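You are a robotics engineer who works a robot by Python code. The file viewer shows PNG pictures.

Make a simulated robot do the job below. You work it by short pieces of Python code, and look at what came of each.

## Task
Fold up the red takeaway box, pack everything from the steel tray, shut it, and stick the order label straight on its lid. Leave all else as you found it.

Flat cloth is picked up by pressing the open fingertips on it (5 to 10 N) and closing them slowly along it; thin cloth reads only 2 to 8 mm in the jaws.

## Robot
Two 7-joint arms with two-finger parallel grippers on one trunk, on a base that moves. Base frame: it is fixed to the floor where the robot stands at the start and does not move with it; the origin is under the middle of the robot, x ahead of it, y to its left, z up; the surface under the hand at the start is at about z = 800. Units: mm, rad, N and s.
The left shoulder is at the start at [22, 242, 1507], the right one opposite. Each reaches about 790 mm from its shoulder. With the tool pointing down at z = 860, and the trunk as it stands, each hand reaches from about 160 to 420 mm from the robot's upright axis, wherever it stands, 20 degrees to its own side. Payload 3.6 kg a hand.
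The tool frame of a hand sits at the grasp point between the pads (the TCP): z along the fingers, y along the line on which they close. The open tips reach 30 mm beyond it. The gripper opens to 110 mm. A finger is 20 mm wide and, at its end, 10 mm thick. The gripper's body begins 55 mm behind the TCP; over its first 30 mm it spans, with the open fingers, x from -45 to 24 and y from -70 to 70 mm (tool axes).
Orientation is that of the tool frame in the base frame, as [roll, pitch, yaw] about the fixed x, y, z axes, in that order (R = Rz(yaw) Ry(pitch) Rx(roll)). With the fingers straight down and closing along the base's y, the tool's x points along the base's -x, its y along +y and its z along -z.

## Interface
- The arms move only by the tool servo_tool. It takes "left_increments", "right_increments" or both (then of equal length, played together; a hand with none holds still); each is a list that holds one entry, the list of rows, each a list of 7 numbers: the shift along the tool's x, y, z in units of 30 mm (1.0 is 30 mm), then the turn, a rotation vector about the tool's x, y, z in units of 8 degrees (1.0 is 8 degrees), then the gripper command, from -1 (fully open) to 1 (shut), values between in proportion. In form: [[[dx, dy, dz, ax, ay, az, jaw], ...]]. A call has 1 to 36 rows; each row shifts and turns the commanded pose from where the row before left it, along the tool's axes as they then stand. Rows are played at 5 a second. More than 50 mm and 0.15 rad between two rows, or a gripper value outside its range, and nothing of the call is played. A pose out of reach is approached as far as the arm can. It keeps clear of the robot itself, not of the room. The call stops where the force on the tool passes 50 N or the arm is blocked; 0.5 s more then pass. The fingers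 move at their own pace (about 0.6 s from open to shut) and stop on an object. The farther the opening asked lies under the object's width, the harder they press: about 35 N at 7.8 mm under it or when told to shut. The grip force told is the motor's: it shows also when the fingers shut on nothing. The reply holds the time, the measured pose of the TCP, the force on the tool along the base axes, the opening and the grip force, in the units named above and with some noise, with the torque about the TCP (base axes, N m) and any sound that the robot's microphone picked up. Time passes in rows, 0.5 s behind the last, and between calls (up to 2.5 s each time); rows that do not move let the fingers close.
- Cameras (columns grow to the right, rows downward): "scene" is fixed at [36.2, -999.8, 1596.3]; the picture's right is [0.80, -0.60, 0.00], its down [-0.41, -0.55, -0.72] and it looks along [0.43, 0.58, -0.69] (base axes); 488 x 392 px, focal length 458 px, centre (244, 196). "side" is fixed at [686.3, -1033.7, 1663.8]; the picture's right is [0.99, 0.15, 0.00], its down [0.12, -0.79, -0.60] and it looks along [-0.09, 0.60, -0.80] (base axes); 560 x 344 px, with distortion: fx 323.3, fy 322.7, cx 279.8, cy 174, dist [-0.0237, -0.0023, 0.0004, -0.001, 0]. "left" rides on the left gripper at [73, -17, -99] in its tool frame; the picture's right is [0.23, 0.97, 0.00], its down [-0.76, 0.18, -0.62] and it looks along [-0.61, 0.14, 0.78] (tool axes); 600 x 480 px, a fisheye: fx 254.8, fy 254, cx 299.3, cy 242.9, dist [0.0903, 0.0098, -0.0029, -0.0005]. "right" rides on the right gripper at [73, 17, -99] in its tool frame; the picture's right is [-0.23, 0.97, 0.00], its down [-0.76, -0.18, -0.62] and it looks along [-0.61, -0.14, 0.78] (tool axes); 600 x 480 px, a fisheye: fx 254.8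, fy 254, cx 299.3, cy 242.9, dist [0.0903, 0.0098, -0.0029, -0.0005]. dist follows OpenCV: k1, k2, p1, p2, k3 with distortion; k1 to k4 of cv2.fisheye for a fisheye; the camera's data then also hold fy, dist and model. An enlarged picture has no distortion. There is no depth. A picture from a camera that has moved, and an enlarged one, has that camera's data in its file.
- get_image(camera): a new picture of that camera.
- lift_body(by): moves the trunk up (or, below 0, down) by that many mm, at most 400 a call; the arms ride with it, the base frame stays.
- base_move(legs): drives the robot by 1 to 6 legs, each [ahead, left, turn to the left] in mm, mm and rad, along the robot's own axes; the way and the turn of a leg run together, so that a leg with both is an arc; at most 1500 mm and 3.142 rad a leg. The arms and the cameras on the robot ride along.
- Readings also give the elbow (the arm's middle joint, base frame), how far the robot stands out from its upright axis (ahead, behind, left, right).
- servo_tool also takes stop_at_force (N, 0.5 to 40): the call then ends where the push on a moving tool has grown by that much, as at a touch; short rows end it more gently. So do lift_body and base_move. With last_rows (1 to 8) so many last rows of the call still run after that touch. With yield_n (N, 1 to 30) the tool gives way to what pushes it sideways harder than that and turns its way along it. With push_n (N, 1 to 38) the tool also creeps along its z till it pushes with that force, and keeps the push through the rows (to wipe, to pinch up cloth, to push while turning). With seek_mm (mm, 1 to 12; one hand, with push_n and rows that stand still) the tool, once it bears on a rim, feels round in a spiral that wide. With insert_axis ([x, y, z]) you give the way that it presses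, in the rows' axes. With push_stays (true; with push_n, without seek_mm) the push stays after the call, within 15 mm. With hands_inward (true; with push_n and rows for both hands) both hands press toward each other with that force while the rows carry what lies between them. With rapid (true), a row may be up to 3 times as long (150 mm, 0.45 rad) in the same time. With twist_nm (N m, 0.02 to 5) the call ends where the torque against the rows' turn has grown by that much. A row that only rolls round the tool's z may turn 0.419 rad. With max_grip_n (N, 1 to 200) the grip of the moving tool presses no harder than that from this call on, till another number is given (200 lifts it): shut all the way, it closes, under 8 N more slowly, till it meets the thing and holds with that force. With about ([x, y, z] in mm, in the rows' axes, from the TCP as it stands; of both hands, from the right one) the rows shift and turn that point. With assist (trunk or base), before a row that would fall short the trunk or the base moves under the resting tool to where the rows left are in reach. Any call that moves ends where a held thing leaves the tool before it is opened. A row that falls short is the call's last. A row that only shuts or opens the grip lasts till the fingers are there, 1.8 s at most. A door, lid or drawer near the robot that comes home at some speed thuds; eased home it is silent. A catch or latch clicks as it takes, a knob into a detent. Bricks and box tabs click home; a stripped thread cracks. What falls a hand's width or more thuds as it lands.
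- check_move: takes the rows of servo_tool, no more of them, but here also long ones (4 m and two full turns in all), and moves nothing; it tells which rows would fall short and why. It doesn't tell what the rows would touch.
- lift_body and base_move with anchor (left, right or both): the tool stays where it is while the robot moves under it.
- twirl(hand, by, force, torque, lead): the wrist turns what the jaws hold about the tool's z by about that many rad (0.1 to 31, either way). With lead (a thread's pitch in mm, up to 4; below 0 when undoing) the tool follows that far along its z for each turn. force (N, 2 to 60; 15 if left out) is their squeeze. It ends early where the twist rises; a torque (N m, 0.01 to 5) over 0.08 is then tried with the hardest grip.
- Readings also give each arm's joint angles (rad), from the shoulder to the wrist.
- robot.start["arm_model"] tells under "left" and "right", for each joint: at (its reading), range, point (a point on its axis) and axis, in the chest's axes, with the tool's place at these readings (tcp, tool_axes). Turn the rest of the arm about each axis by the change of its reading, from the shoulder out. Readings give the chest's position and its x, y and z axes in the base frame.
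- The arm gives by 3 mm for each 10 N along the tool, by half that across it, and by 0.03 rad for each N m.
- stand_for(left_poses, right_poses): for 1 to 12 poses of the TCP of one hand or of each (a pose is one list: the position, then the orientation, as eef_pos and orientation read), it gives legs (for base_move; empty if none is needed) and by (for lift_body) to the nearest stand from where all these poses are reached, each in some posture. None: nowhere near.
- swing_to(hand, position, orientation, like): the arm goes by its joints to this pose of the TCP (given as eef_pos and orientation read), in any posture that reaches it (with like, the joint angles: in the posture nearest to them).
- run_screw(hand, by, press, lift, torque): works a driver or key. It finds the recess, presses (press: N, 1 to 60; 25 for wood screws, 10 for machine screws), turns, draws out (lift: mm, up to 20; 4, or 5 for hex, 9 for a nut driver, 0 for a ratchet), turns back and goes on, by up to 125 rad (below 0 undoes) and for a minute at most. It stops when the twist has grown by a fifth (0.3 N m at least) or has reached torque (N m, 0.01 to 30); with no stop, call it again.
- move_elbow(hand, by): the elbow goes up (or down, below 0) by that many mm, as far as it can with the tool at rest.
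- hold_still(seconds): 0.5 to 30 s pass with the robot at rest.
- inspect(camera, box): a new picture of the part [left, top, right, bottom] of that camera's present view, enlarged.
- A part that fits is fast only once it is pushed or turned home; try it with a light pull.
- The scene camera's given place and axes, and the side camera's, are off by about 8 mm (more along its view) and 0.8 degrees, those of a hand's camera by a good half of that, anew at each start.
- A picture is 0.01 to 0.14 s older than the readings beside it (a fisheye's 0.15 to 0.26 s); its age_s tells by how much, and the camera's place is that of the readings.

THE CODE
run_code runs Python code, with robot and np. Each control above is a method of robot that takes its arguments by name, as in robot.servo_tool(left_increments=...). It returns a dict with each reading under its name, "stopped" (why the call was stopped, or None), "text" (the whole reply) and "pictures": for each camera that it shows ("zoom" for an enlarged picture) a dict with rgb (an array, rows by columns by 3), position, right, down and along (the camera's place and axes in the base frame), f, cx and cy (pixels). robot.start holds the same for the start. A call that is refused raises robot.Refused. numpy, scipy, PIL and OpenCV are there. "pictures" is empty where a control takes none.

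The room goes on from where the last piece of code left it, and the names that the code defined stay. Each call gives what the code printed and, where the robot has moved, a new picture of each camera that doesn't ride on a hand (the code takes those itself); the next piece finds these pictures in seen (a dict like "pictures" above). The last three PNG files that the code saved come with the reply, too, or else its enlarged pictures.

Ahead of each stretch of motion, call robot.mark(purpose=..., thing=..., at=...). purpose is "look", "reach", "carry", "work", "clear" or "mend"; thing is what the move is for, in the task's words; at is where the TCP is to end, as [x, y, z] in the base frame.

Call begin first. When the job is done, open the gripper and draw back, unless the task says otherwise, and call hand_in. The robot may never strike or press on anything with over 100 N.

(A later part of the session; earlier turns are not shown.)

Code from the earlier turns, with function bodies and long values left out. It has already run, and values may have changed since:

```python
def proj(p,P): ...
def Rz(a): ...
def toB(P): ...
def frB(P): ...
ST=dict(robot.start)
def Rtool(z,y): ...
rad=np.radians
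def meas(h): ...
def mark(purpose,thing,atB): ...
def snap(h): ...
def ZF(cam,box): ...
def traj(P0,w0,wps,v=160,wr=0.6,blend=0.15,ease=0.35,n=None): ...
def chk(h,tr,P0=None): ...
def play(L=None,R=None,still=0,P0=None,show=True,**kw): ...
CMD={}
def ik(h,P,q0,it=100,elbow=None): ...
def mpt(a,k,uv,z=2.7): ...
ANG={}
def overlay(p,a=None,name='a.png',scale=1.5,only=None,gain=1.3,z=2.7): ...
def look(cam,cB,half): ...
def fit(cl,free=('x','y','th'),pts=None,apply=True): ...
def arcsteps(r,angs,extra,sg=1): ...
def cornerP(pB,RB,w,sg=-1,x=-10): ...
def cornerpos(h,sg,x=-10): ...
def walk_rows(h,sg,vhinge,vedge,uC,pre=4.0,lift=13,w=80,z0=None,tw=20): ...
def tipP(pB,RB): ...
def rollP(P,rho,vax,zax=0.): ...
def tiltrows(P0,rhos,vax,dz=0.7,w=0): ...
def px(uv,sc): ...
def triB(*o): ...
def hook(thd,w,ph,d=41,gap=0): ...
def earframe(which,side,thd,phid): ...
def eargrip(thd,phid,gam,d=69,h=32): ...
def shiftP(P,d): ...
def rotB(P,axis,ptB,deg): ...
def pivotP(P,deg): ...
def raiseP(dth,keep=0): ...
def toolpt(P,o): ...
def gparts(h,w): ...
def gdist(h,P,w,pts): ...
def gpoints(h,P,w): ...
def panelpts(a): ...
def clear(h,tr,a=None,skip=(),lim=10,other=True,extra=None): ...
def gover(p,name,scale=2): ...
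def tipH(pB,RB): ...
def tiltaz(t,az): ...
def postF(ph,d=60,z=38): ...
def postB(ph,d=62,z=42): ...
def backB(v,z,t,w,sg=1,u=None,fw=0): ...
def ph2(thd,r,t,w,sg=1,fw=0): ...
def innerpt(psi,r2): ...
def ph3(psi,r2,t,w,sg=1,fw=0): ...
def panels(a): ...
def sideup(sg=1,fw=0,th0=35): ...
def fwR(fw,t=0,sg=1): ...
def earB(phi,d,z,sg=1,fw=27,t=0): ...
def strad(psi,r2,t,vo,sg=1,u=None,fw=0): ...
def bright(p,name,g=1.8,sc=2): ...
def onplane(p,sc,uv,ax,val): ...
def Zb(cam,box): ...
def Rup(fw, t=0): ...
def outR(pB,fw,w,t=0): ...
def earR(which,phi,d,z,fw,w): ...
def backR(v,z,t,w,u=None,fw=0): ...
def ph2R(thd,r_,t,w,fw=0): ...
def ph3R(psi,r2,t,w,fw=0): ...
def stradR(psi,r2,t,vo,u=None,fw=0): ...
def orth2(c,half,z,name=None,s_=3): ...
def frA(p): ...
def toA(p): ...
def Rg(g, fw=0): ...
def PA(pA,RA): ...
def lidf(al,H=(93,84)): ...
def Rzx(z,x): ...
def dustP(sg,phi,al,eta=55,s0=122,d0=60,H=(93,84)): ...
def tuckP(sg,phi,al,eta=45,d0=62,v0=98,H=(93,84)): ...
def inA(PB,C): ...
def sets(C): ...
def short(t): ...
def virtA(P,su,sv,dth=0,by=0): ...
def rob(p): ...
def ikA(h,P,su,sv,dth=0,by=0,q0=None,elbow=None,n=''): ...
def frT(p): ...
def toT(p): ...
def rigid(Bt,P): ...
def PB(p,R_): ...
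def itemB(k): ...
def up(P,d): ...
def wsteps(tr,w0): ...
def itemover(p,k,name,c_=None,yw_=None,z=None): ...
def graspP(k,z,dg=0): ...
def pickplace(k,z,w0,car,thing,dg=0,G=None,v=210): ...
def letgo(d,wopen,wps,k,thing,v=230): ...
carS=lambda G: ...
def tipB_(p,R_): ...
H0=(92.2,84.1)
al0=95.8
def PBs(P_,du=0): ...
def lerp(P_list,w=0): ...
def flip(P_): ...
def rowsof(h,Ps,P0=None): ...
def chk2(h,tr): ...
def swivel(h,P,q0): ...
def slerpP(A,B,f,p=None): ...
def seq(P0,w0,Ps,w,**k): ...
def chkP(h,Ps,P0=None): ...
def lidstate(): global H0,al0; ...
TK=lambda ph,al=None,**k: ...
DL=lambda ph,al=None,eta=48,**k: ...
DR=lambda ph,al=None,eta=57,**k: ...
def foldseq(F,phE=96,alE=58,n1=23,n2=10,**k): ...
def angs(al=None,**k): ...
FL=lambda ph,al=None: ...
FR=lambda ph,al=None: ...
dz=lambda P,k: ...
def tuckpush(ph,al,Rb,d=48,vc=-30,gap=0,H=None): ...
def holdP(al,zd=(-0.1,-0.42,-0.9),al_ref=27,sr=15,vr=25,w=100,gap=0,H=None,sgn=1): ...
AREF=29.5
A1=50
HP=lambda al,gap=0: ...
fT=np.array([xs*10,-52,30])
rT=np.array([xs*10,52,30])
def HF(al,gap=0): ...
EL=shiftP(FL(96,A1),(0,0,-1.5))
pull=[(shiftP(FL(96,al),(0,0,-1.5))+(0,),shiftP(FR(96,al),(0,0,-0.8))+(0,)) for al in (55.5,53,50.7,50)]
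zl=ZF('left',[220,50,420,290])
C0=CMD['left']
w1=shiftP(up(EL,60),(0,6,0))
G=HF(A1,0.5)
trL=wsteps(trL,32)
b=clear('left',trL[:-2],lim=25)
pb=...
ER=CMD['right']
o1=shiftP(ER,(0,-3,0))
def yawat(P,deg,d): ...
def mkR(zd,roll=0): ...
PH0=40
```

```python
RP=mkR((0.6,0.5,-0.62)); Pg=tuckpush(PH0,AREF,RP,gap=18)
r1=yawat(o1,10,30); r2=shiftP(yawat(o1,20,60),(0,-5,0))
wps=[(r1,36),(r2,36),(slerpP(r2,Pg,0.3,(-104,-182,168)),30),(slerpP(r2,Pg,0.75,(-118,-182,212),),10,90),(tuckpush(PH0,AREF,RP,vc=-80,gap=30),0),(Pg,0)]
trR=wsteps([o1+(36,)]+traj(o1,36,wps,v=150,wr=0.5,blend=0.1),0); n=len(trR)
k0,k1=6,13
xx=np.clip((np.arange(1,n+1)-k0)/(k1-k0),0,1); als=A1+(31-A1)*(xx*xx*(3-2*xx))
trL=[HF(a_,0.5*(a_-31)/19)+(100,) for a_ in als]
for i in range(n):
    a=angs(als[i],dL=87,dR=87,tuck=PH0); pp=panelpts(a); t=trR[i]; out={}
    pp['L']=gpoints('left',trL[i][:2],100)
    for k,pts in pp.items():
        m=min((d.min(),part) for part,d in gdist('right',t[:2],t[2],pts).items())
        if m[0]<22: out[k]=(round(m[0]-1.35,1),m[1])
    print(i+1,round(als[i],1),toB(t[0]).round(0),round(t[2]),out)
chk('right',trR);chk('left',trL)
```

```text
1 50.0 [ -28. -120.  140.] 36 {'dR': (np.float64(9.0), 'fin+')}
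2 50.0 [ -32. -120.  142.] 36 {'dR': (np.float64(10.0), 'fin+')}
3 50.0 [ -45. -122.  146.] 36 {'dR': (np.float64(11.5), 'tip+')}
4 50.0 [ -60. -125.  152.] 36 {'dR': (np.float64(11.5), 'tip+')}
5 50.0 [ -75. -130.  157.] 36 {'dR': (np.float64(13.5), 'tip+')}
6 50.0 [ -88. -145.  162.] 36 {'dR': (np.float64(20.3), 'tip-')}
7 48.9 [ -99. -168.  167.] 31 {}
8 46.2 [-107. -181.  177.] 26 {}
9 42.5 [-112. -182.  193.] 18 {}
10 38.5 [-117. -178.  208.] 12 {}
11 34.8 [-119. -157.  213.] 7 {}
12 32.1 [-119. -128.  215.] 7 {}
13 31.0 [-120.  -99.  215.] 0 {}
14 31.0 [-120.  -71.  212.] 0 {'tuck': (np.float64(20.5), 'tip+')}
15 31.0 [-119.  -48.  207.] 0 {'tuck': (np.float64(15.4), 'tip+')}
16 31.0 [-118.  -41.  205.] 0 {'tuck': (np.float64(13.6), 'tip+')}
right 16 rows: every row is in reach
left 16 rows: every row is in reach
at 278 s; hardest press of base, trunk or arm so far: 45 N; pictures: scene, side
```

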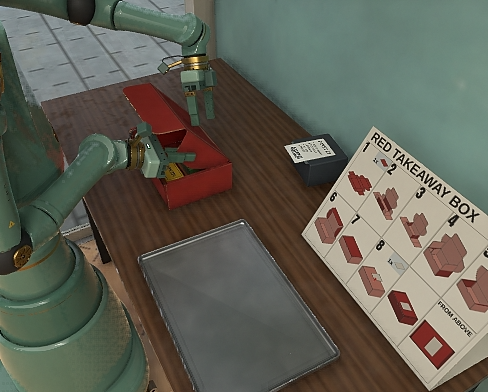

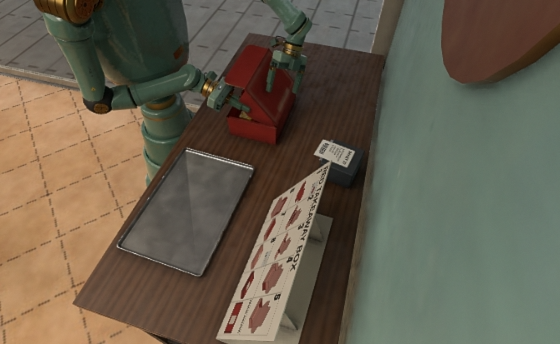

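```python
mark('work','lower the lid; right hand to the tuck flap',toB(trL[-1][0]))
r=play(L=trL,R=trR,P0=dict(CMD),still=1)
ANG.update(angs(31,dL=88,dR=88,tuck=PH0)); lidstate()
print(ST['left_wrist_torque'],ST['right_joint angles'],rob(ST['right_elbow']))
pr=snap('right'); overlay(pr,name='a.png',scale=2,gain=1.5)
pl=snap('left'); overlay(pl,name='b.png',scale=2,gain=1.8)
pb=look('side',(10,-20,100),230); overlay(pb,name='c.png',scale=2,gain=1.6)
```

```text
t 282.5 stopped: None
  > left joints allow a turn about the tool's z of: [3.316, -3.142]
  > right joints allow a turn about the tool's z of: [0.0, -1.92]
  > hardest press of base, trunk or arm so far: 45 N
  > stops so far: 1
  left B [ 57.2   0.9 144.1] z [-0.104 -0.429 -0.897] y [ 0.663  0.643 -0.384] F [ 0.3 -1.3  2.3] w 100.3 g 0.4
  right B [-120.2  -42.5  203.2] z [ 0.604  0.502 -0.619] y [ 0.64  -0.768  0.   ] F [-0.4 -0.6  0. ] w 0.0 g 2.2
   left err [-2.8 -1.8  0.9]
   right err [-2.  -1.9 -1.5]
H0 [95.2 83.8] al0 31.0
[-0.14, 0.15, 0.07] [1.012, 0.55, -1.861, 2.351, 2.595, 1.515, 0.92] [ 263. -381.  350.]
at 283 s; hardest press of base, trunk or arm so far: 45 N; pictures: scene, side, a.png, b.png, c.png
```

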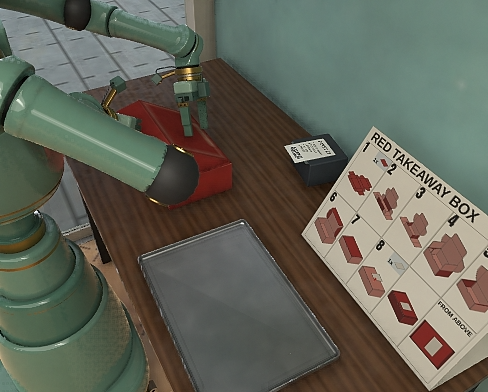

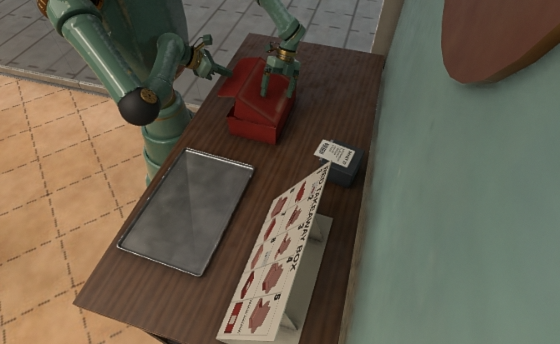

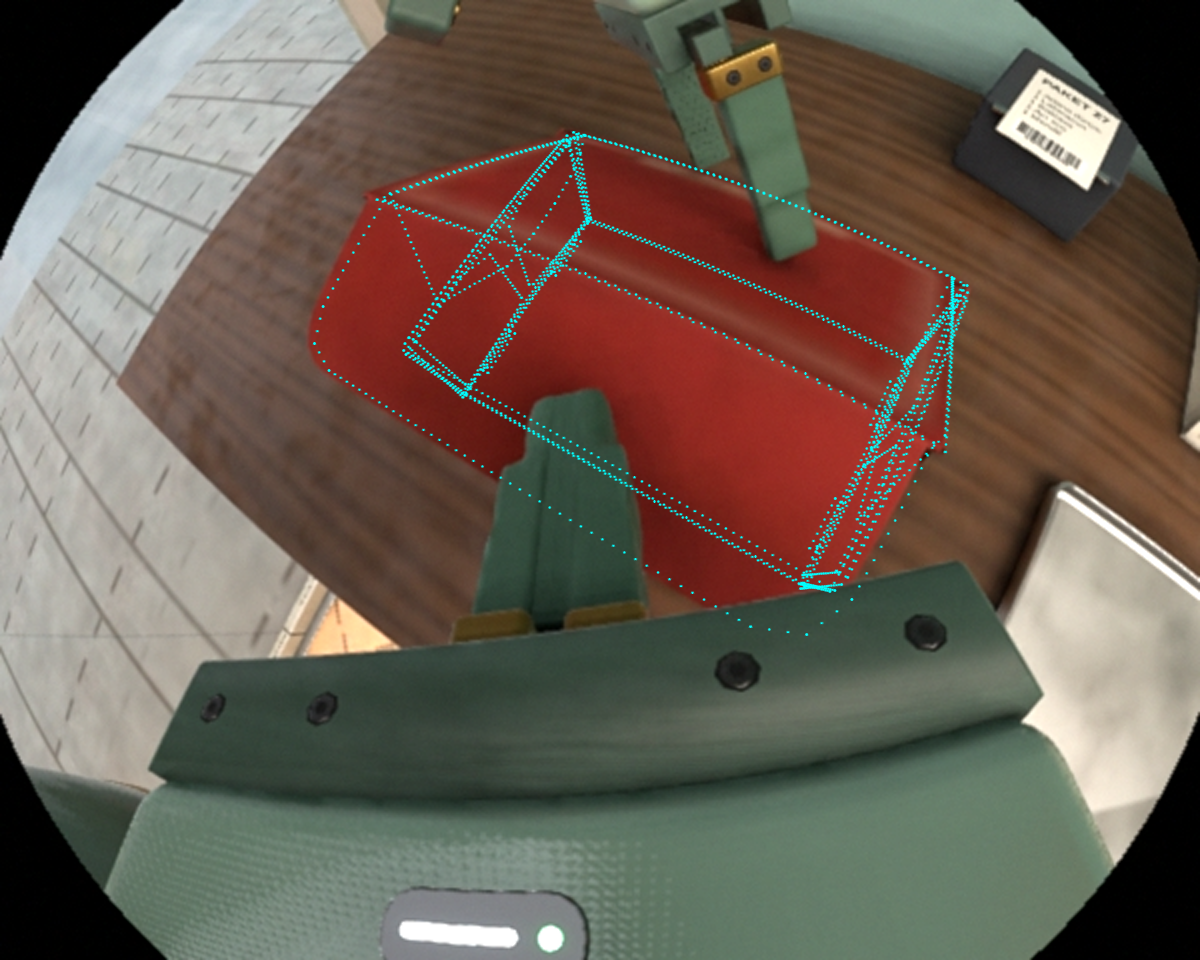

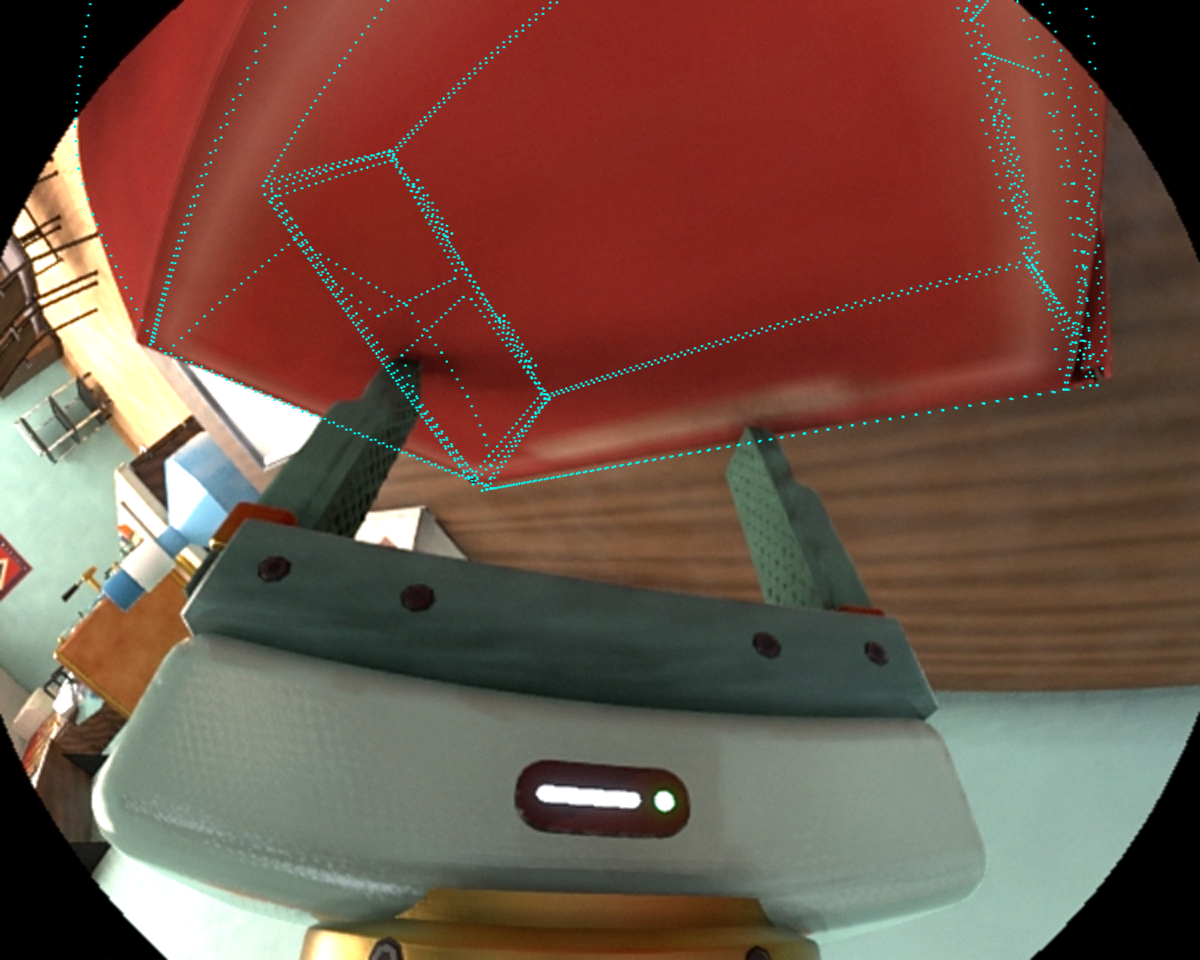

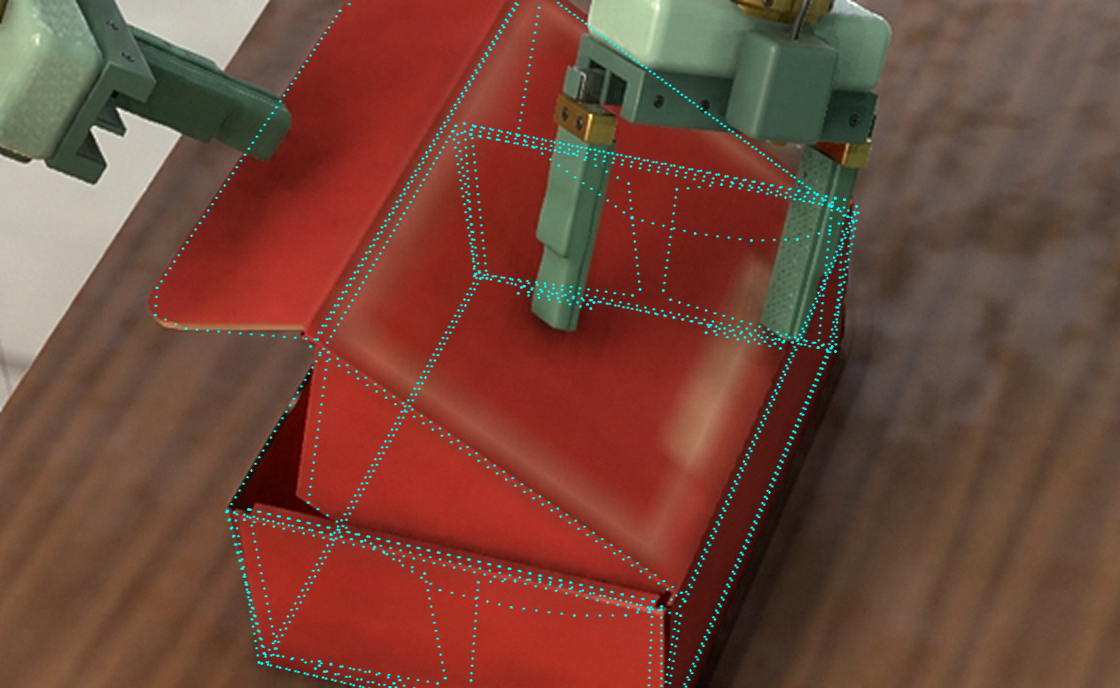

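```python
cl=[(pb,2,'lid',(338.5,-122,0),(306,333)),(pb,2,'lid',(169,-122,0),(669,592)),(pb,2,'dR',(305.5,-195.5,0),(297,495)),(pl,2,'lid',(338.5,-122,0),(138,340)),(pr,2,'lid',(338.5,122,0),(364,195)),
    (pb,2,'oR',(88,-217,0),(664,610)),(pb,2,'oR',(-88,-133,0),(260,663)),(pb,2,'front',(-169,-130.5,0),(229,510)),(pb,2,'tuck',(398,-117.5,0),(165,321)),(pl,2,'oL',(88,217,0),(1111,376))]
fit(cl,free=('x','y','back','lid','tuck','front')); lidstate(); print(ANG)
zr=ZF('right',[140,50,500,320]); overlay(zr,name='a.png',scale=2,gain=1.8,z=0)
overlay(pb,name='c.png',scale=2,gain=1.6,z=0)
zl=ZF('left',[330,150,450,270]); bright(zl,'b.png',2.2,1.5)
o,es,n=lidf(al0,H0); P=meas('left')
for nm,T_ in(('front',fT),('rear',rT)):
    b=toB(P[0]+P[1]@T_); print(nm,b.round(1),'s',((b-o)@es).round(1),'gap',(-(b-o)@n-1.35).round(1))
```

```text
fit {'x': 1.82, 'y': 1.42, 'back': 88.68, 'lid': 59.58, 'tuck': 44.77, 'front': 85.97} res [1.2 2.6 1.6 1.6 0.9 1.  1.  0.6 0.  1.9]
H0 [87.9 84.3] al0 31.7
{'front': np.float64(85.97435218955407), 'eFR': 90, 'eBR': 90, 'back': np.float64(88.67988663592125), 'lid': np.float64(59.57506869247253), 'eFL': 90, 'eBL': 90, 'rho': 0, 'oR': 90, 'oL': 90, 'iL': 180, 'iR': 180, 'tuck': np.float64(44.769587783827305), 'dL': 88, 'dR': 88}
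front [ 10.3 -40.5 135. ] s 92.6 gap 0.9
rear [79.3 26.4 95. ] s 13.0 gap 3.2
at 283 s; hardest press of base, trunk or arm so far: 45 N; pictures: a.png, c.png, b.png
```

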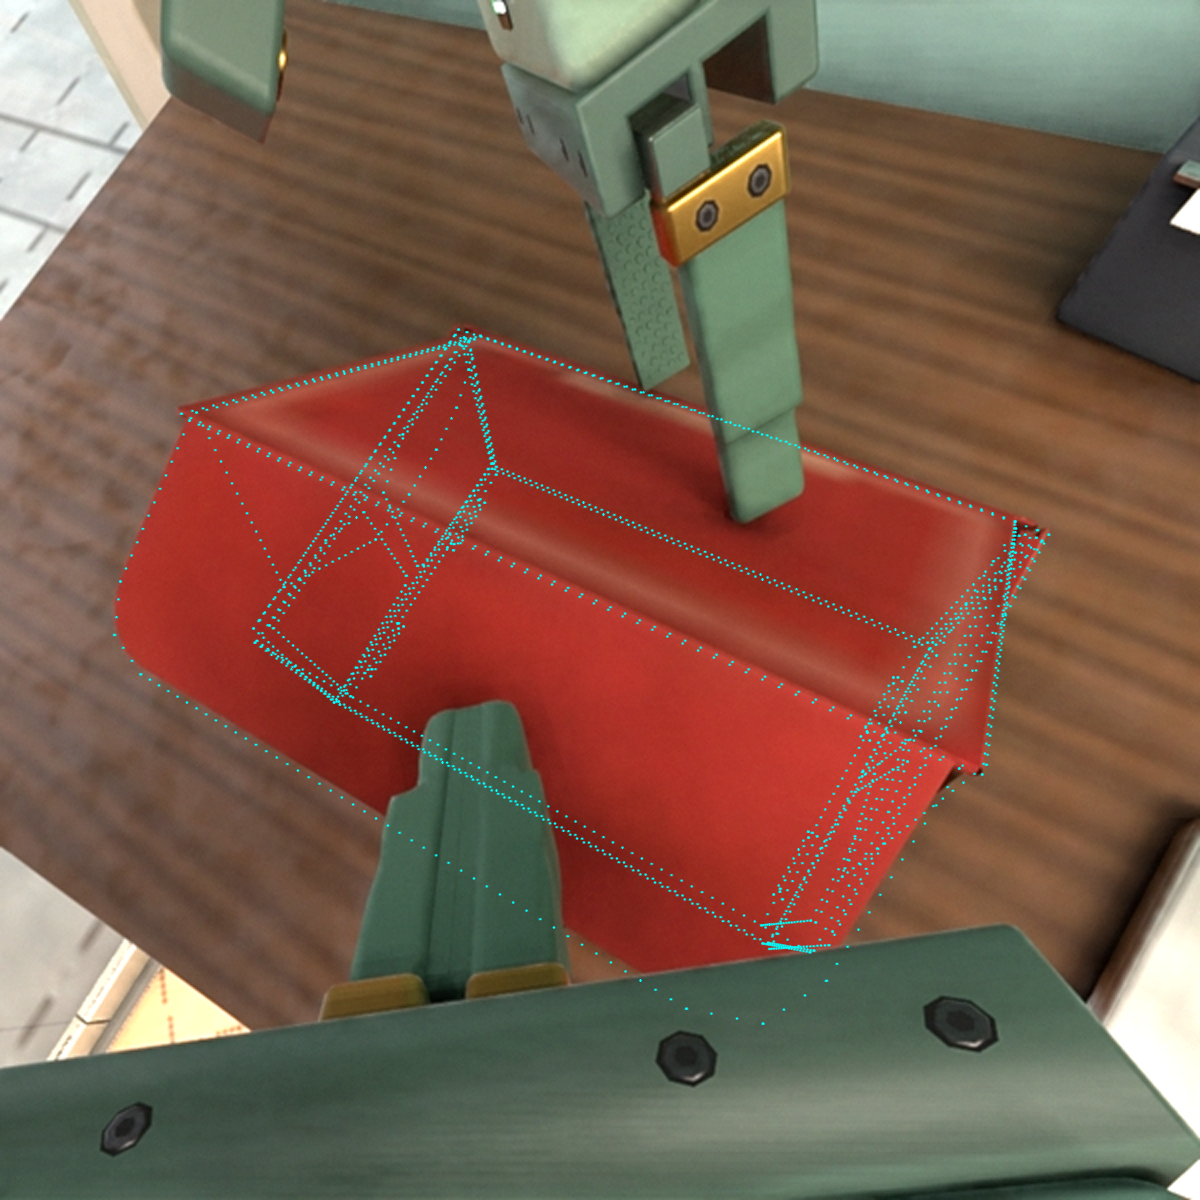

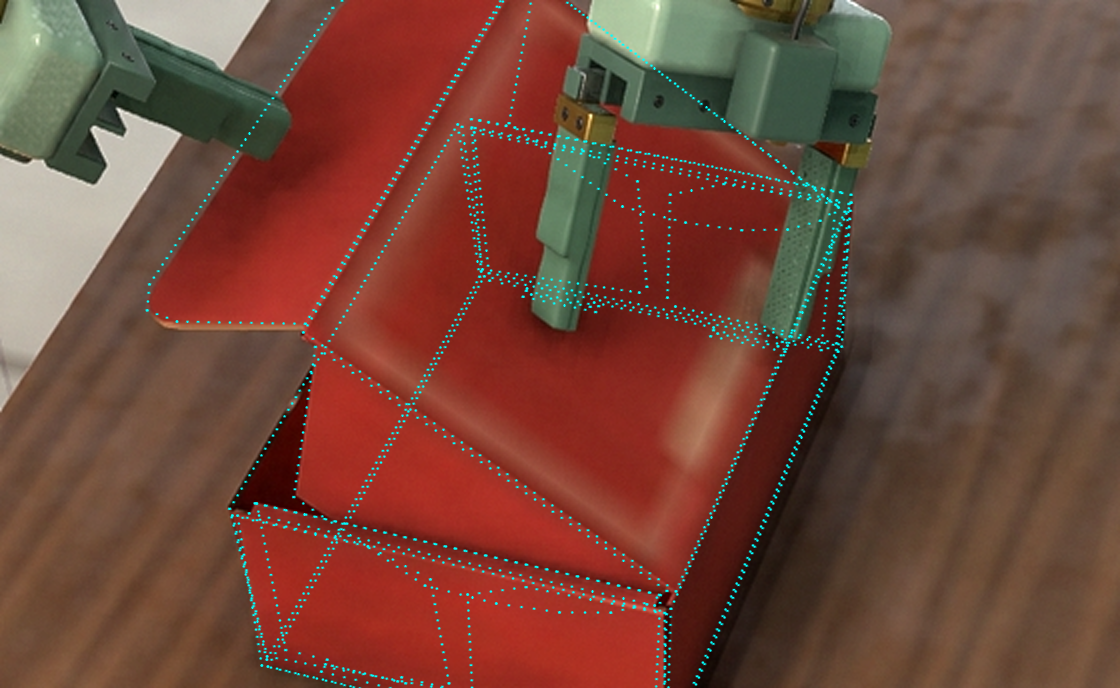

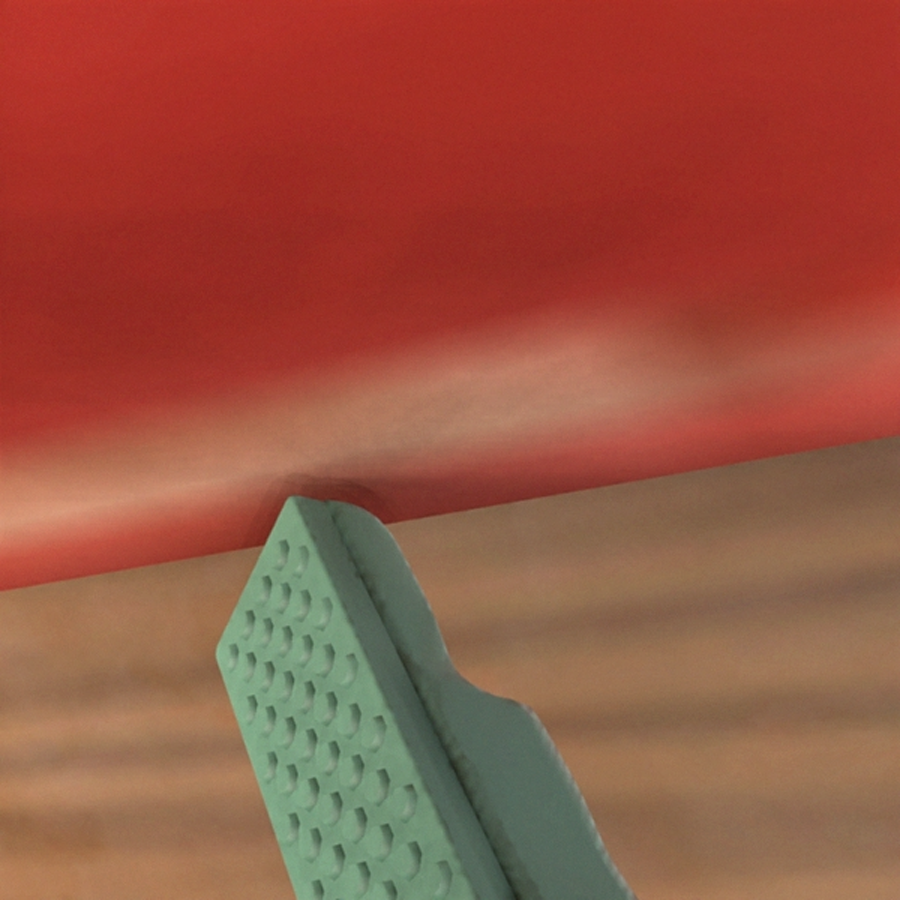

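```python
o,es,n=lidf(30,H0); CL=CMD['left']; dL_=n*2.2+np.array([0,0,-2.6])
Lp=shiftP(CL,dL_)
PH0=44
def RPose(ph,al,d,gap=0): return shiftP(tuckpush(ph,al,RP,d=d,vc=-22,gap=gap),(2,1.5,0.5))
trR=traj(CMD['right'],0,[(RPose(PH0,30,56,1),0)],v=50,ease=0.3,n=4)
trL=[shiftP(CL,dL_*k)+(100,) for k in (0.3,0.7,0.95,1)]
mark('reach','tuck flap of the lid, the other hand steadying the lid',toB(trR[-1][0]))
r=play(L=trL,R=trR,P0=dict(CMD),still=1)
print(ST['left_wrist_torque'])
P=meas('left')
for nm,T_ in(('front',fT),('rear',rT)):
    b=toB(P[0]+P[1]@T_); print(nm,b.round(1),'s',((b-o)@es).round(1),'gap',(-(b-o)@n-1.35).round(1))
pb=look('side',(10,-20,100),230); overlay(pb,angs(30),name='c.png',scale=2,gain=1.6,z=0)
```

```text
t 284.4 stopped: None
  > left joints allow a turn about the tool's z of: [3.316, -3.142]
  > right joints allow a turn about the tool's z of: [0.0, -0.524]
  > hardest press of base, trunk or arm so far: 45 N
  > stops so far: 1
  left B [ 53.8  -0.5 141.5] z [-0.101 -0.429 -0.897] y [ 0.664  0.642 -0.382] F [ 2.1 -0.4  5.8] w 100.2 g 0.0
  right B [-129.5  -31.4  186.2] z [ 0.604  0.502 -0.619] y [ 0.64  -0.768  0.   ] F [-0.5 -0.2 -0.3] w 0.0 g 2.0
   left err [-3.3 -1.7  2.8]
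   right err [-1.6 -0.4  0.8]
[-0.04, 0.05, 0.01]
front [  8.8 -40.4 132.2] s 92.4 gap 0.6
rear [77.9 26.4 92.5] s 12.7 gap 0.7
at 284 s; hardest press of base, trunk or arm so far: 45 N; pictures: scene, side, c.png
```

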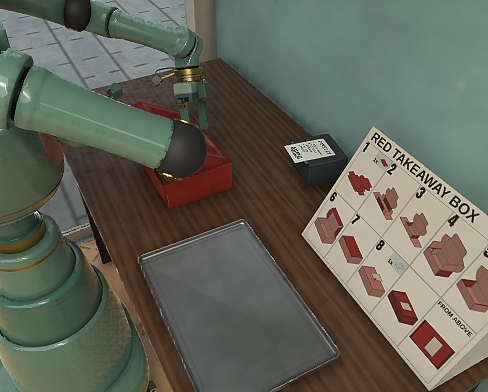

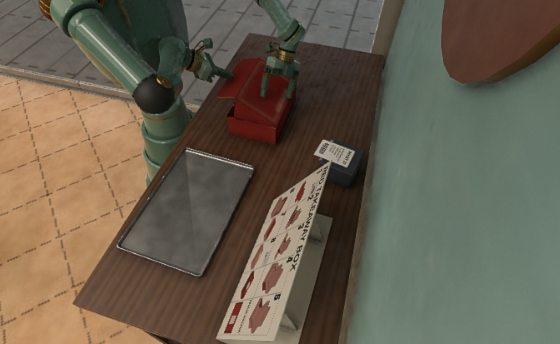

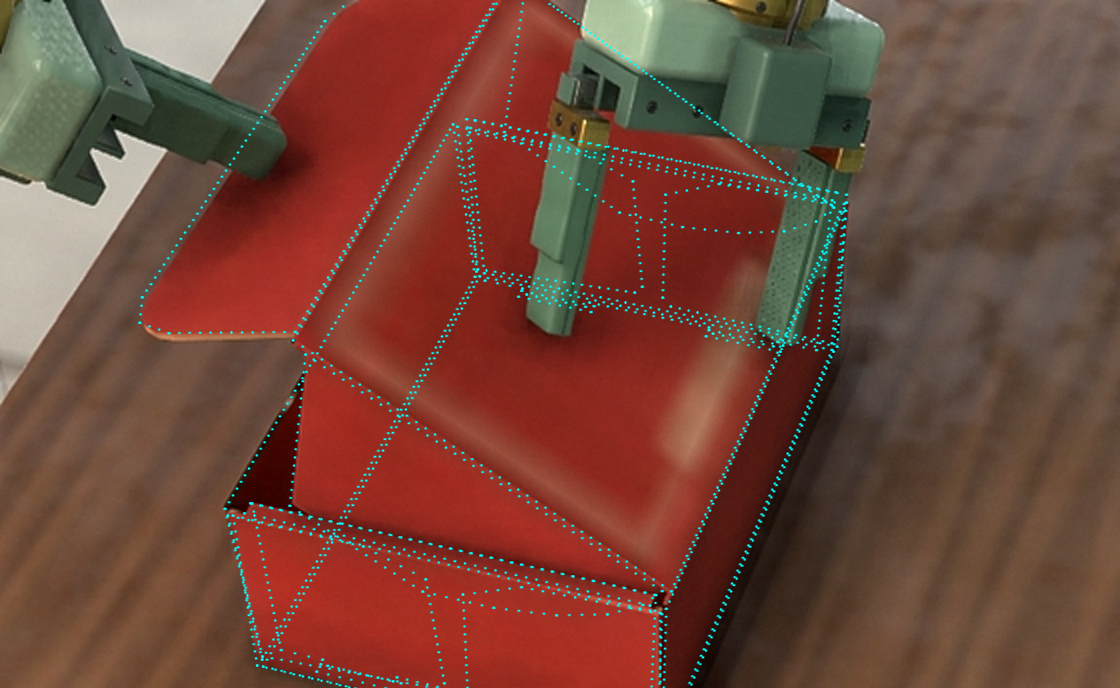

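```python
ANG.update(angs(30)); lidstate()
CL=CMD['left']; N=11; x=np.arange(1,N+1)/N; e=0.15; f=np.where(x<e,x*x/(2*e),np.where(x>1-e,1-e-(1-x)**2/(2*e),x-e/2))/(1-e)
trR=[RPose(44+63*k,30,56-14*k)+(0,) for k in f]
trL=[shiftP(CL,np.array([0,0,-1.8])*min(1,(i+1)/2))+(100,) for i in range(N)]
if 'every row' in chk('right',trR):
    mark('work','fold the tuck flap in behind the front wall',toB(trR[-1][0]))
    r=play(L=trL,R=trR,P0=dict(CMD),still=1)
    print(ST['left_wrist_torque'],ST['right_wrist_torque'])
    ANG['tuck']=107
    pb=look('side',(10,-20,100),230); overlay(pb,name='c.png',scale=2,gain=1.6,z=0)
    pr=snap('right'); overlay(pr,name='a.png',scale=2,gain=1.5,z=0)
```

```text
H0 [87.9 84.3] al0 30.0
right 11 rows: every row is in reach
t 286.9 stopped: None
  > left joints allow a turn about the tool's z of: [3.316, -3.142]
  > right joints allow a turn about the tool's z of: [3.491, -4.712]
  > hardest press of base, trunk or arm so far: 45 N
  > stops so far: 1
  left B [ 55.4   0.4 140.4] z [-0.094 -0.423 -0.901] y [ 0.669  0.644 -0.372] F [ 3.1 -1.   8.4] w 99.9 g 0.0
  right B [-100.4  -32.8  147.5] z [ 0.597  0.502 -0.626] y [ 0.644 -0.765  0.   ] F [-7.2 -0.9  0.4] w 0.0 g 1.8
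   left err [-1.7 -0.8  3.5]
   right err [-5.8 -1.7  2.2]
[-0.01, -0.09, 0.03] [0.02, 0.04, 0.05]
at 287 s; hardest press of base, trunk or arm so far: 45 N; pictures: scene, side, c.png, a.png
```

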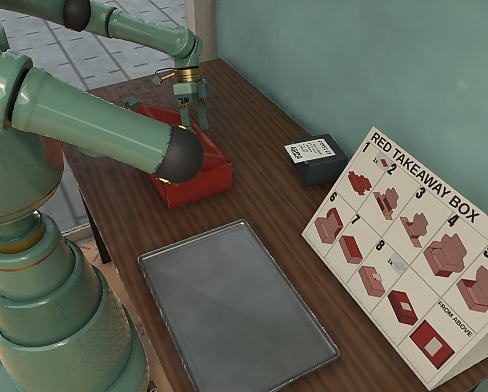

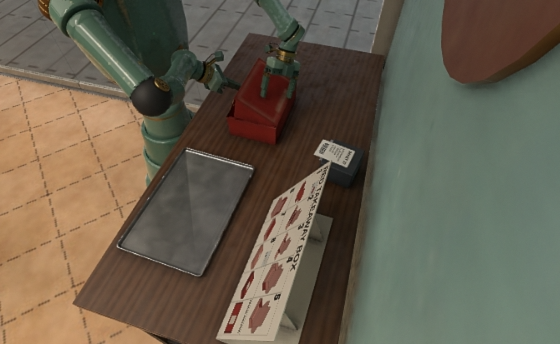

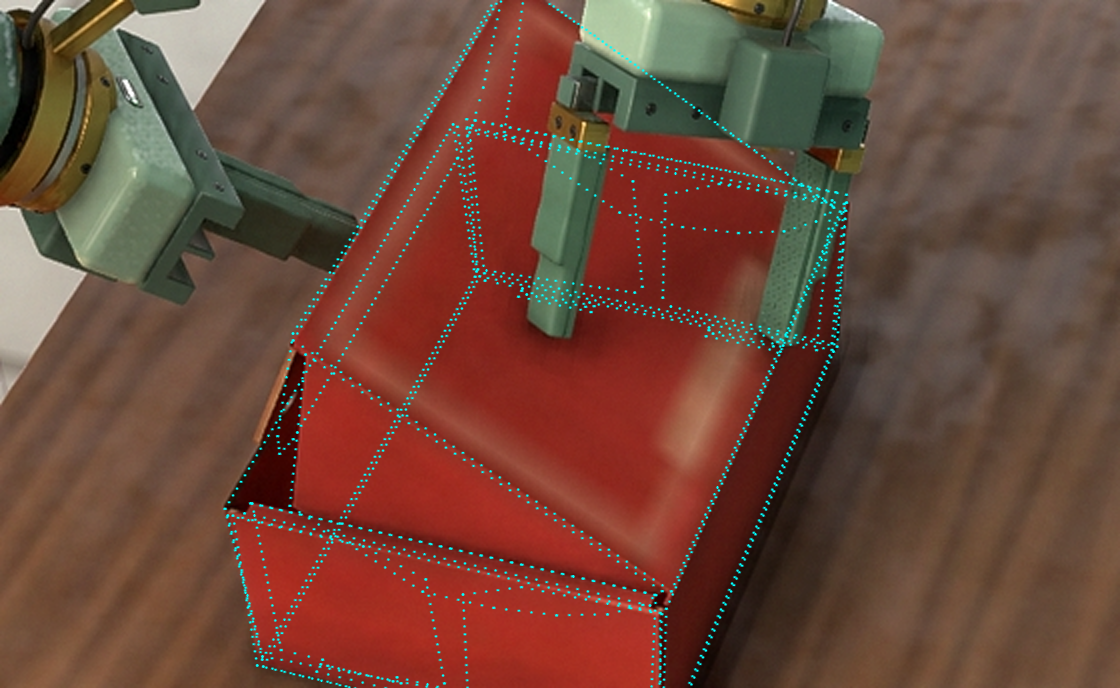

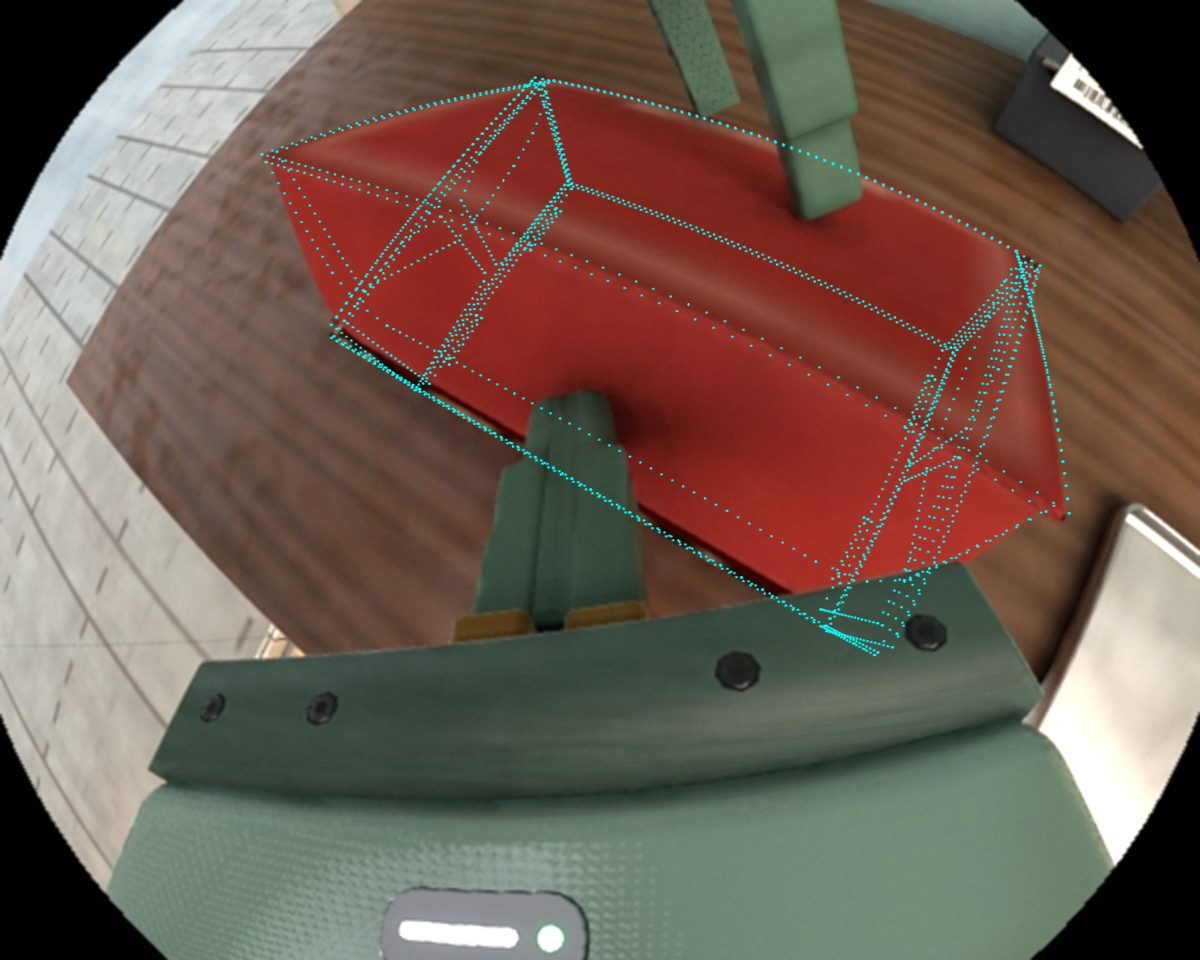

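```python
for ph in (92,95,98,101):
    a=dict(ANG,tuck=ph); Q=np.array([mpt(a,'tuck',(415.5,v_),0) for v_ in (60,20,-40,-70)]); print(ph,Q[0].round(1),((proj(pr,frB(Q))+.5)*2-.5).round(0).tolist(),((proj(pb,frB(np.array([mpt(a,'tuck',uv,0) for uv in((393,-117.5),(409,-111),(415.5,-95))])))+.5)*2-.5).round(0).tolist())
print(mpt(ANG,'front',(-169,0),2.7))
ANG['tuck']=96
pb2=look('side',(-70,-110,110),70); overlay(pb2,name='c.png',scale=2,gain=1.8,z=0,only=['tuck','front','lid'])
zr=ZF('right',[150,130,420,310]); overlay(zr,name='a.png',scale=2,gain=2.0,z=0,only=['tuck','front','lid'])
pa=look('scene',(-70,-60,110),120); overlay(pa,name='b.png',scale=2,gain=1.8,z=0,only=['tuck','front','lid'])
```

```text
92 [-96.2  60.  101.7] [[409.0, 388.0], [489.0, 436.0], [638.0, 523.0], [721.0, 572.0]] [[244.0, 418.0], [237.0, 431.0], [247.0, 415.0]]
95 [-92.6  60.   99.9] [[417.0, 382.0], [496.0, 429.0], [644.0, 514.0], [726.0, 562.0]] [[250.0, 422.0], [245.0, 436.0], [256.0, 420.0]]
98 [-89.   60.   98.2] [[424.0, 376.0], [504.0, 421.0], [650.0, 505.0], [732.0, 552.0]] [[257.0, 426.0], [253.0, 441.0], [265.0, 425.0]]
101 [-85.2  60.   96.7] [[431.0, 370.0], [511.0, 414.0], [656.0, 496.0], [737.0, 542.0]] [[264.0, 429.0], [262.0, 445.0], [274.0, 430.0]]
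[-90.48   0.    84.24]
at 287 s; hardest press of base, trunk or arm so far: 45 N; pictures: c.png, a.png, b.png
```

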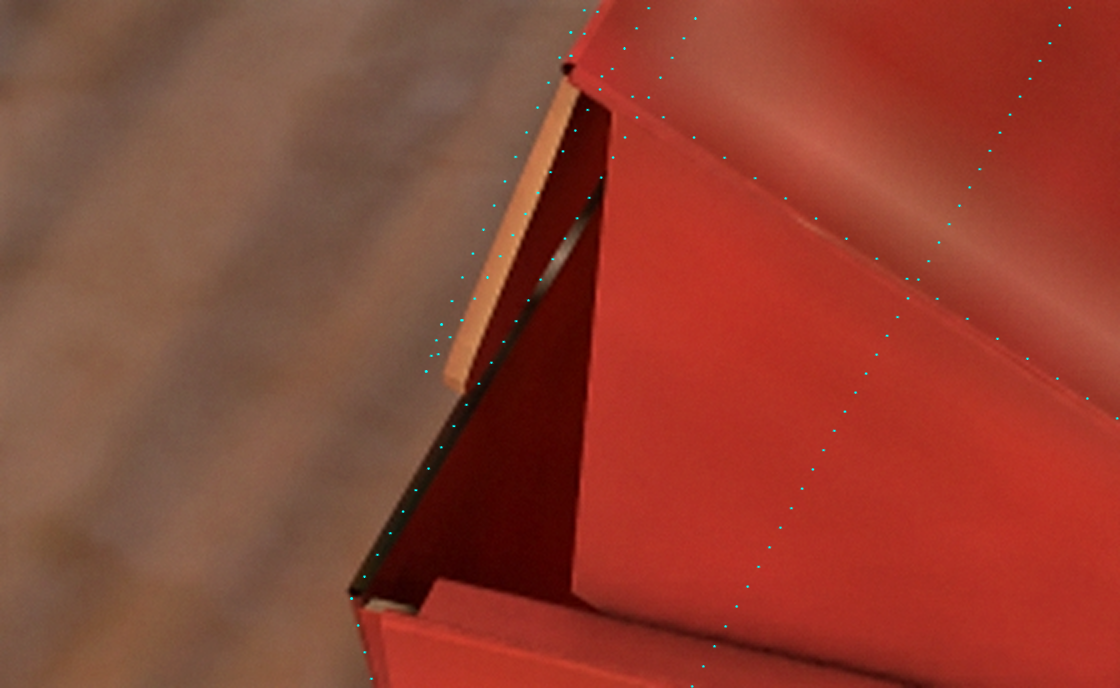

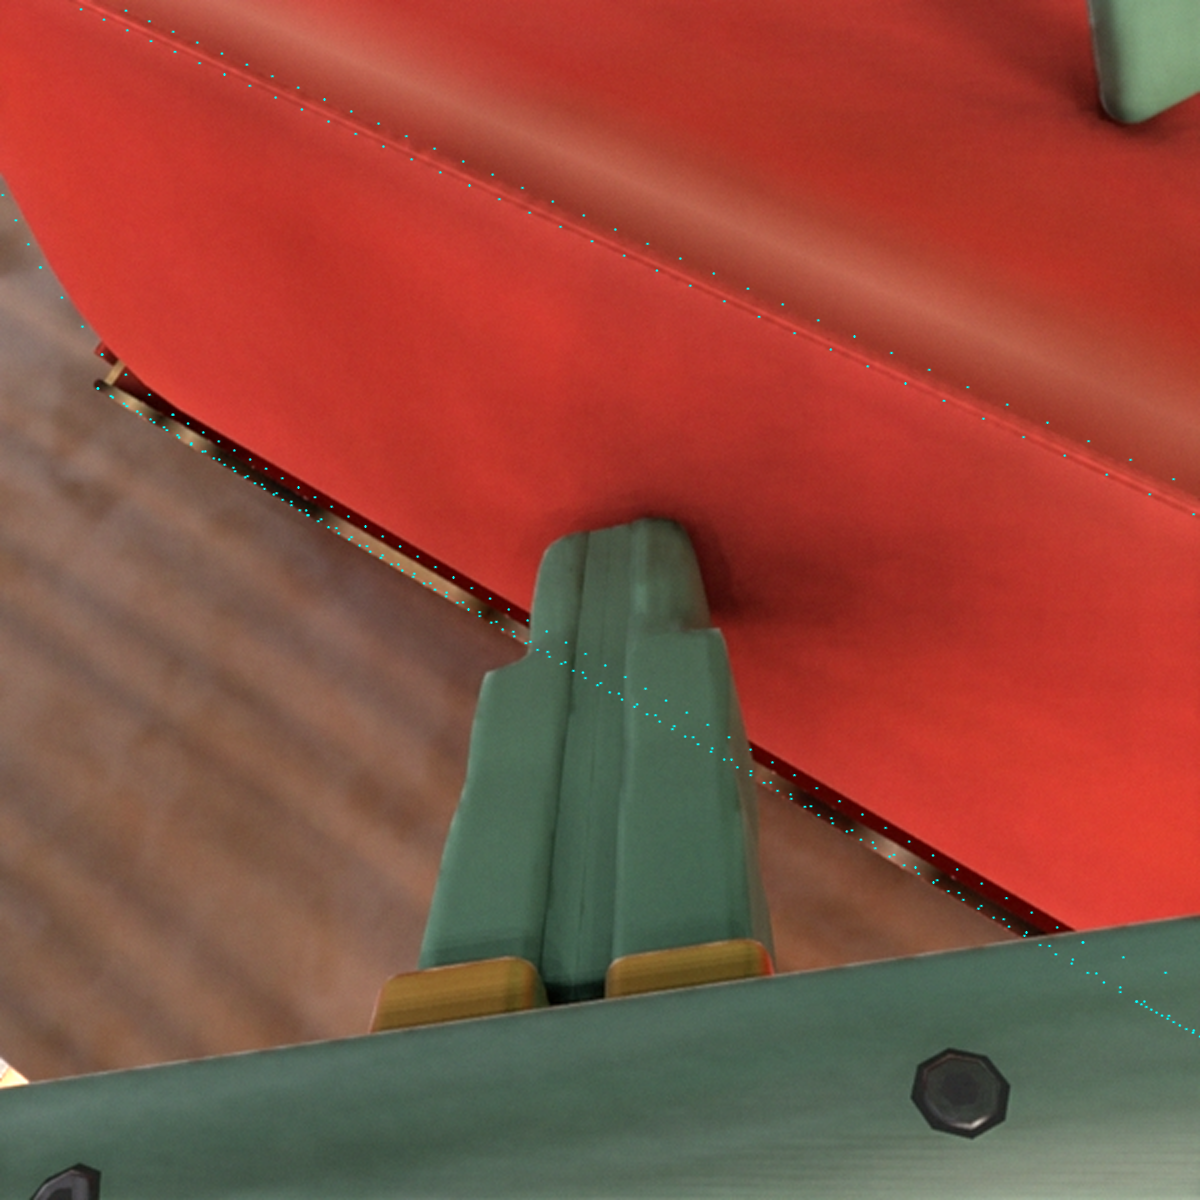

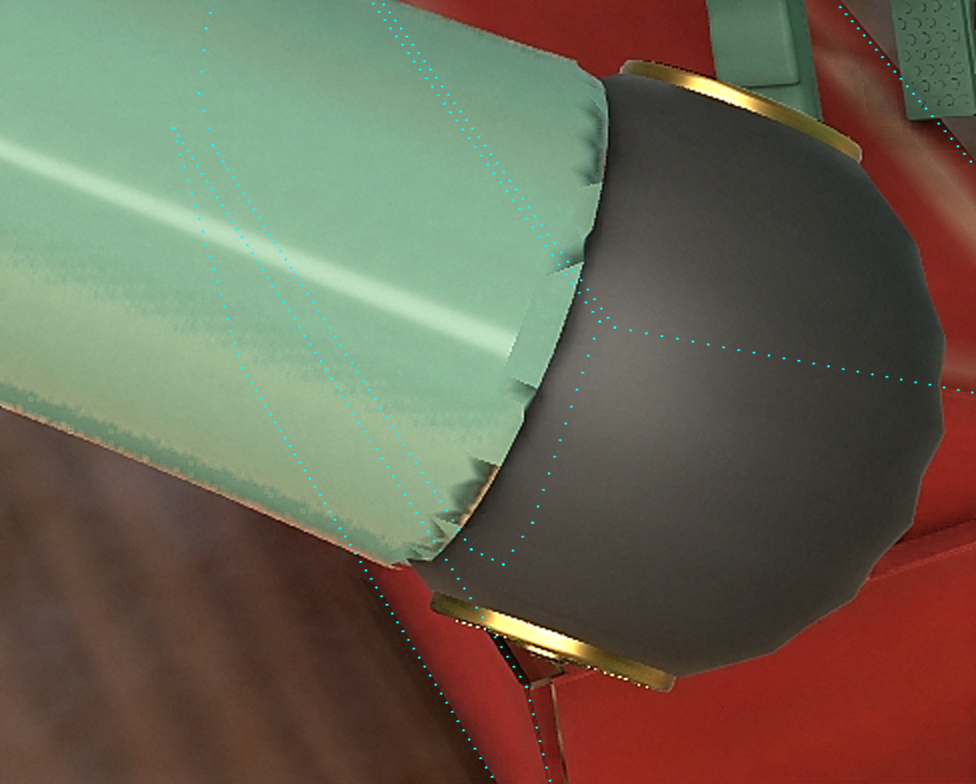

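```python
CL=CMD['left']; A2=21.5
ks=[0,0.03,0.2,0.45,0.7,0.92,1]; ex=[2,4.5,5.5,5.5,5.5,5.5,5.5]
trR=[RPose(107,30+(A2-30)*k,42-1*k,-e_)+(0,) for k,e_ in zip(ks,ex)]
trL=[shiftP(rotB(CL,(0,1,0),(89,0,84.3),(A2-30)*k),(0,0,-0.6))+(100,) for k in ks]
print([toB(t[0]+t[1][:,2]*21).round(1).tolist() for t in trR])
clear('right',trR[-1:],a=angs(A2,tuck=104),skip=('tuck',),lim=25)
if 'every row' in chk('right',trR) and 'every row' in chk('left',trL):
    mark('work','lower the lid with the tuck flap inside the front wall',toB(trR[-1][0]))
    r=play(L=trL,R=trR,P0=dict(CMD),still=0)
    print(ST['left_wrist_torque'],ST['right_wrist_torque'])
    ANG.update(angs(A2,tuck=104)); lidstate()
    pb=look('side',(0,-70,90),150); overlay(pb,name='c.png',scale=2,gain=1.6,z=0,only=['tuck','front','lid'])
    pr=snap('right'); overlay(pr,name='a.png',scale=2,gain=1.5,z=0,only=['tuck','front','lid'])
```

```text
[[-80.0, -20.5, 131.8], [-77.8, -20.5, 130.5], [-78.1, -20.5, 126.3], [-79.6, -20.5, 120.3], [-80.9, -20.5, 114.3], [-81.9, -20.5, 108.9], [-82.2, -20.5, 107.0]]
right clearances: {'front': (8.8, 'tip-', 1), 'lid': (18.8, 'fin+', 1)}
right 7 rows: every row is in reach
left 7 rows: every row is in reach
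t 288.6 stopped: None
  > left joints allow a turn about the tool's z of: [3.316, -2.618]
  > right joints allow a turn about the tool's z of: [3.316, -4.712]
  > hardest press of base, trunk or arm so far: 45 N
  > stops so far: 1
  left B [ 47.   -0.9 134.4] z [ 0.037 -0.424 -0.905] y [ 0.717  0.642 -0.272] F [3.3 0.3 3.9] w 100.3 g 0.0
  right B [-98.1 -32.5 120.9] z [ 0.598  0.501 -0.626] y [ 0.643 -0.766  0.001] F [-5.  -0.3  1.6] w 0.0 g 2.2
   left err [-2.7 -2.1  3.4]
   right err [-3.3 -1.5  0.9]
[-0.04, -0.08, -0.02] [0.04, 0.04, 0.04]
H0 [87.9 84.3] al0 21.5
at 289 s; hardest press of base, trunk or arm so far: 45 N; pictures: scene, side, c.png, a.png
```

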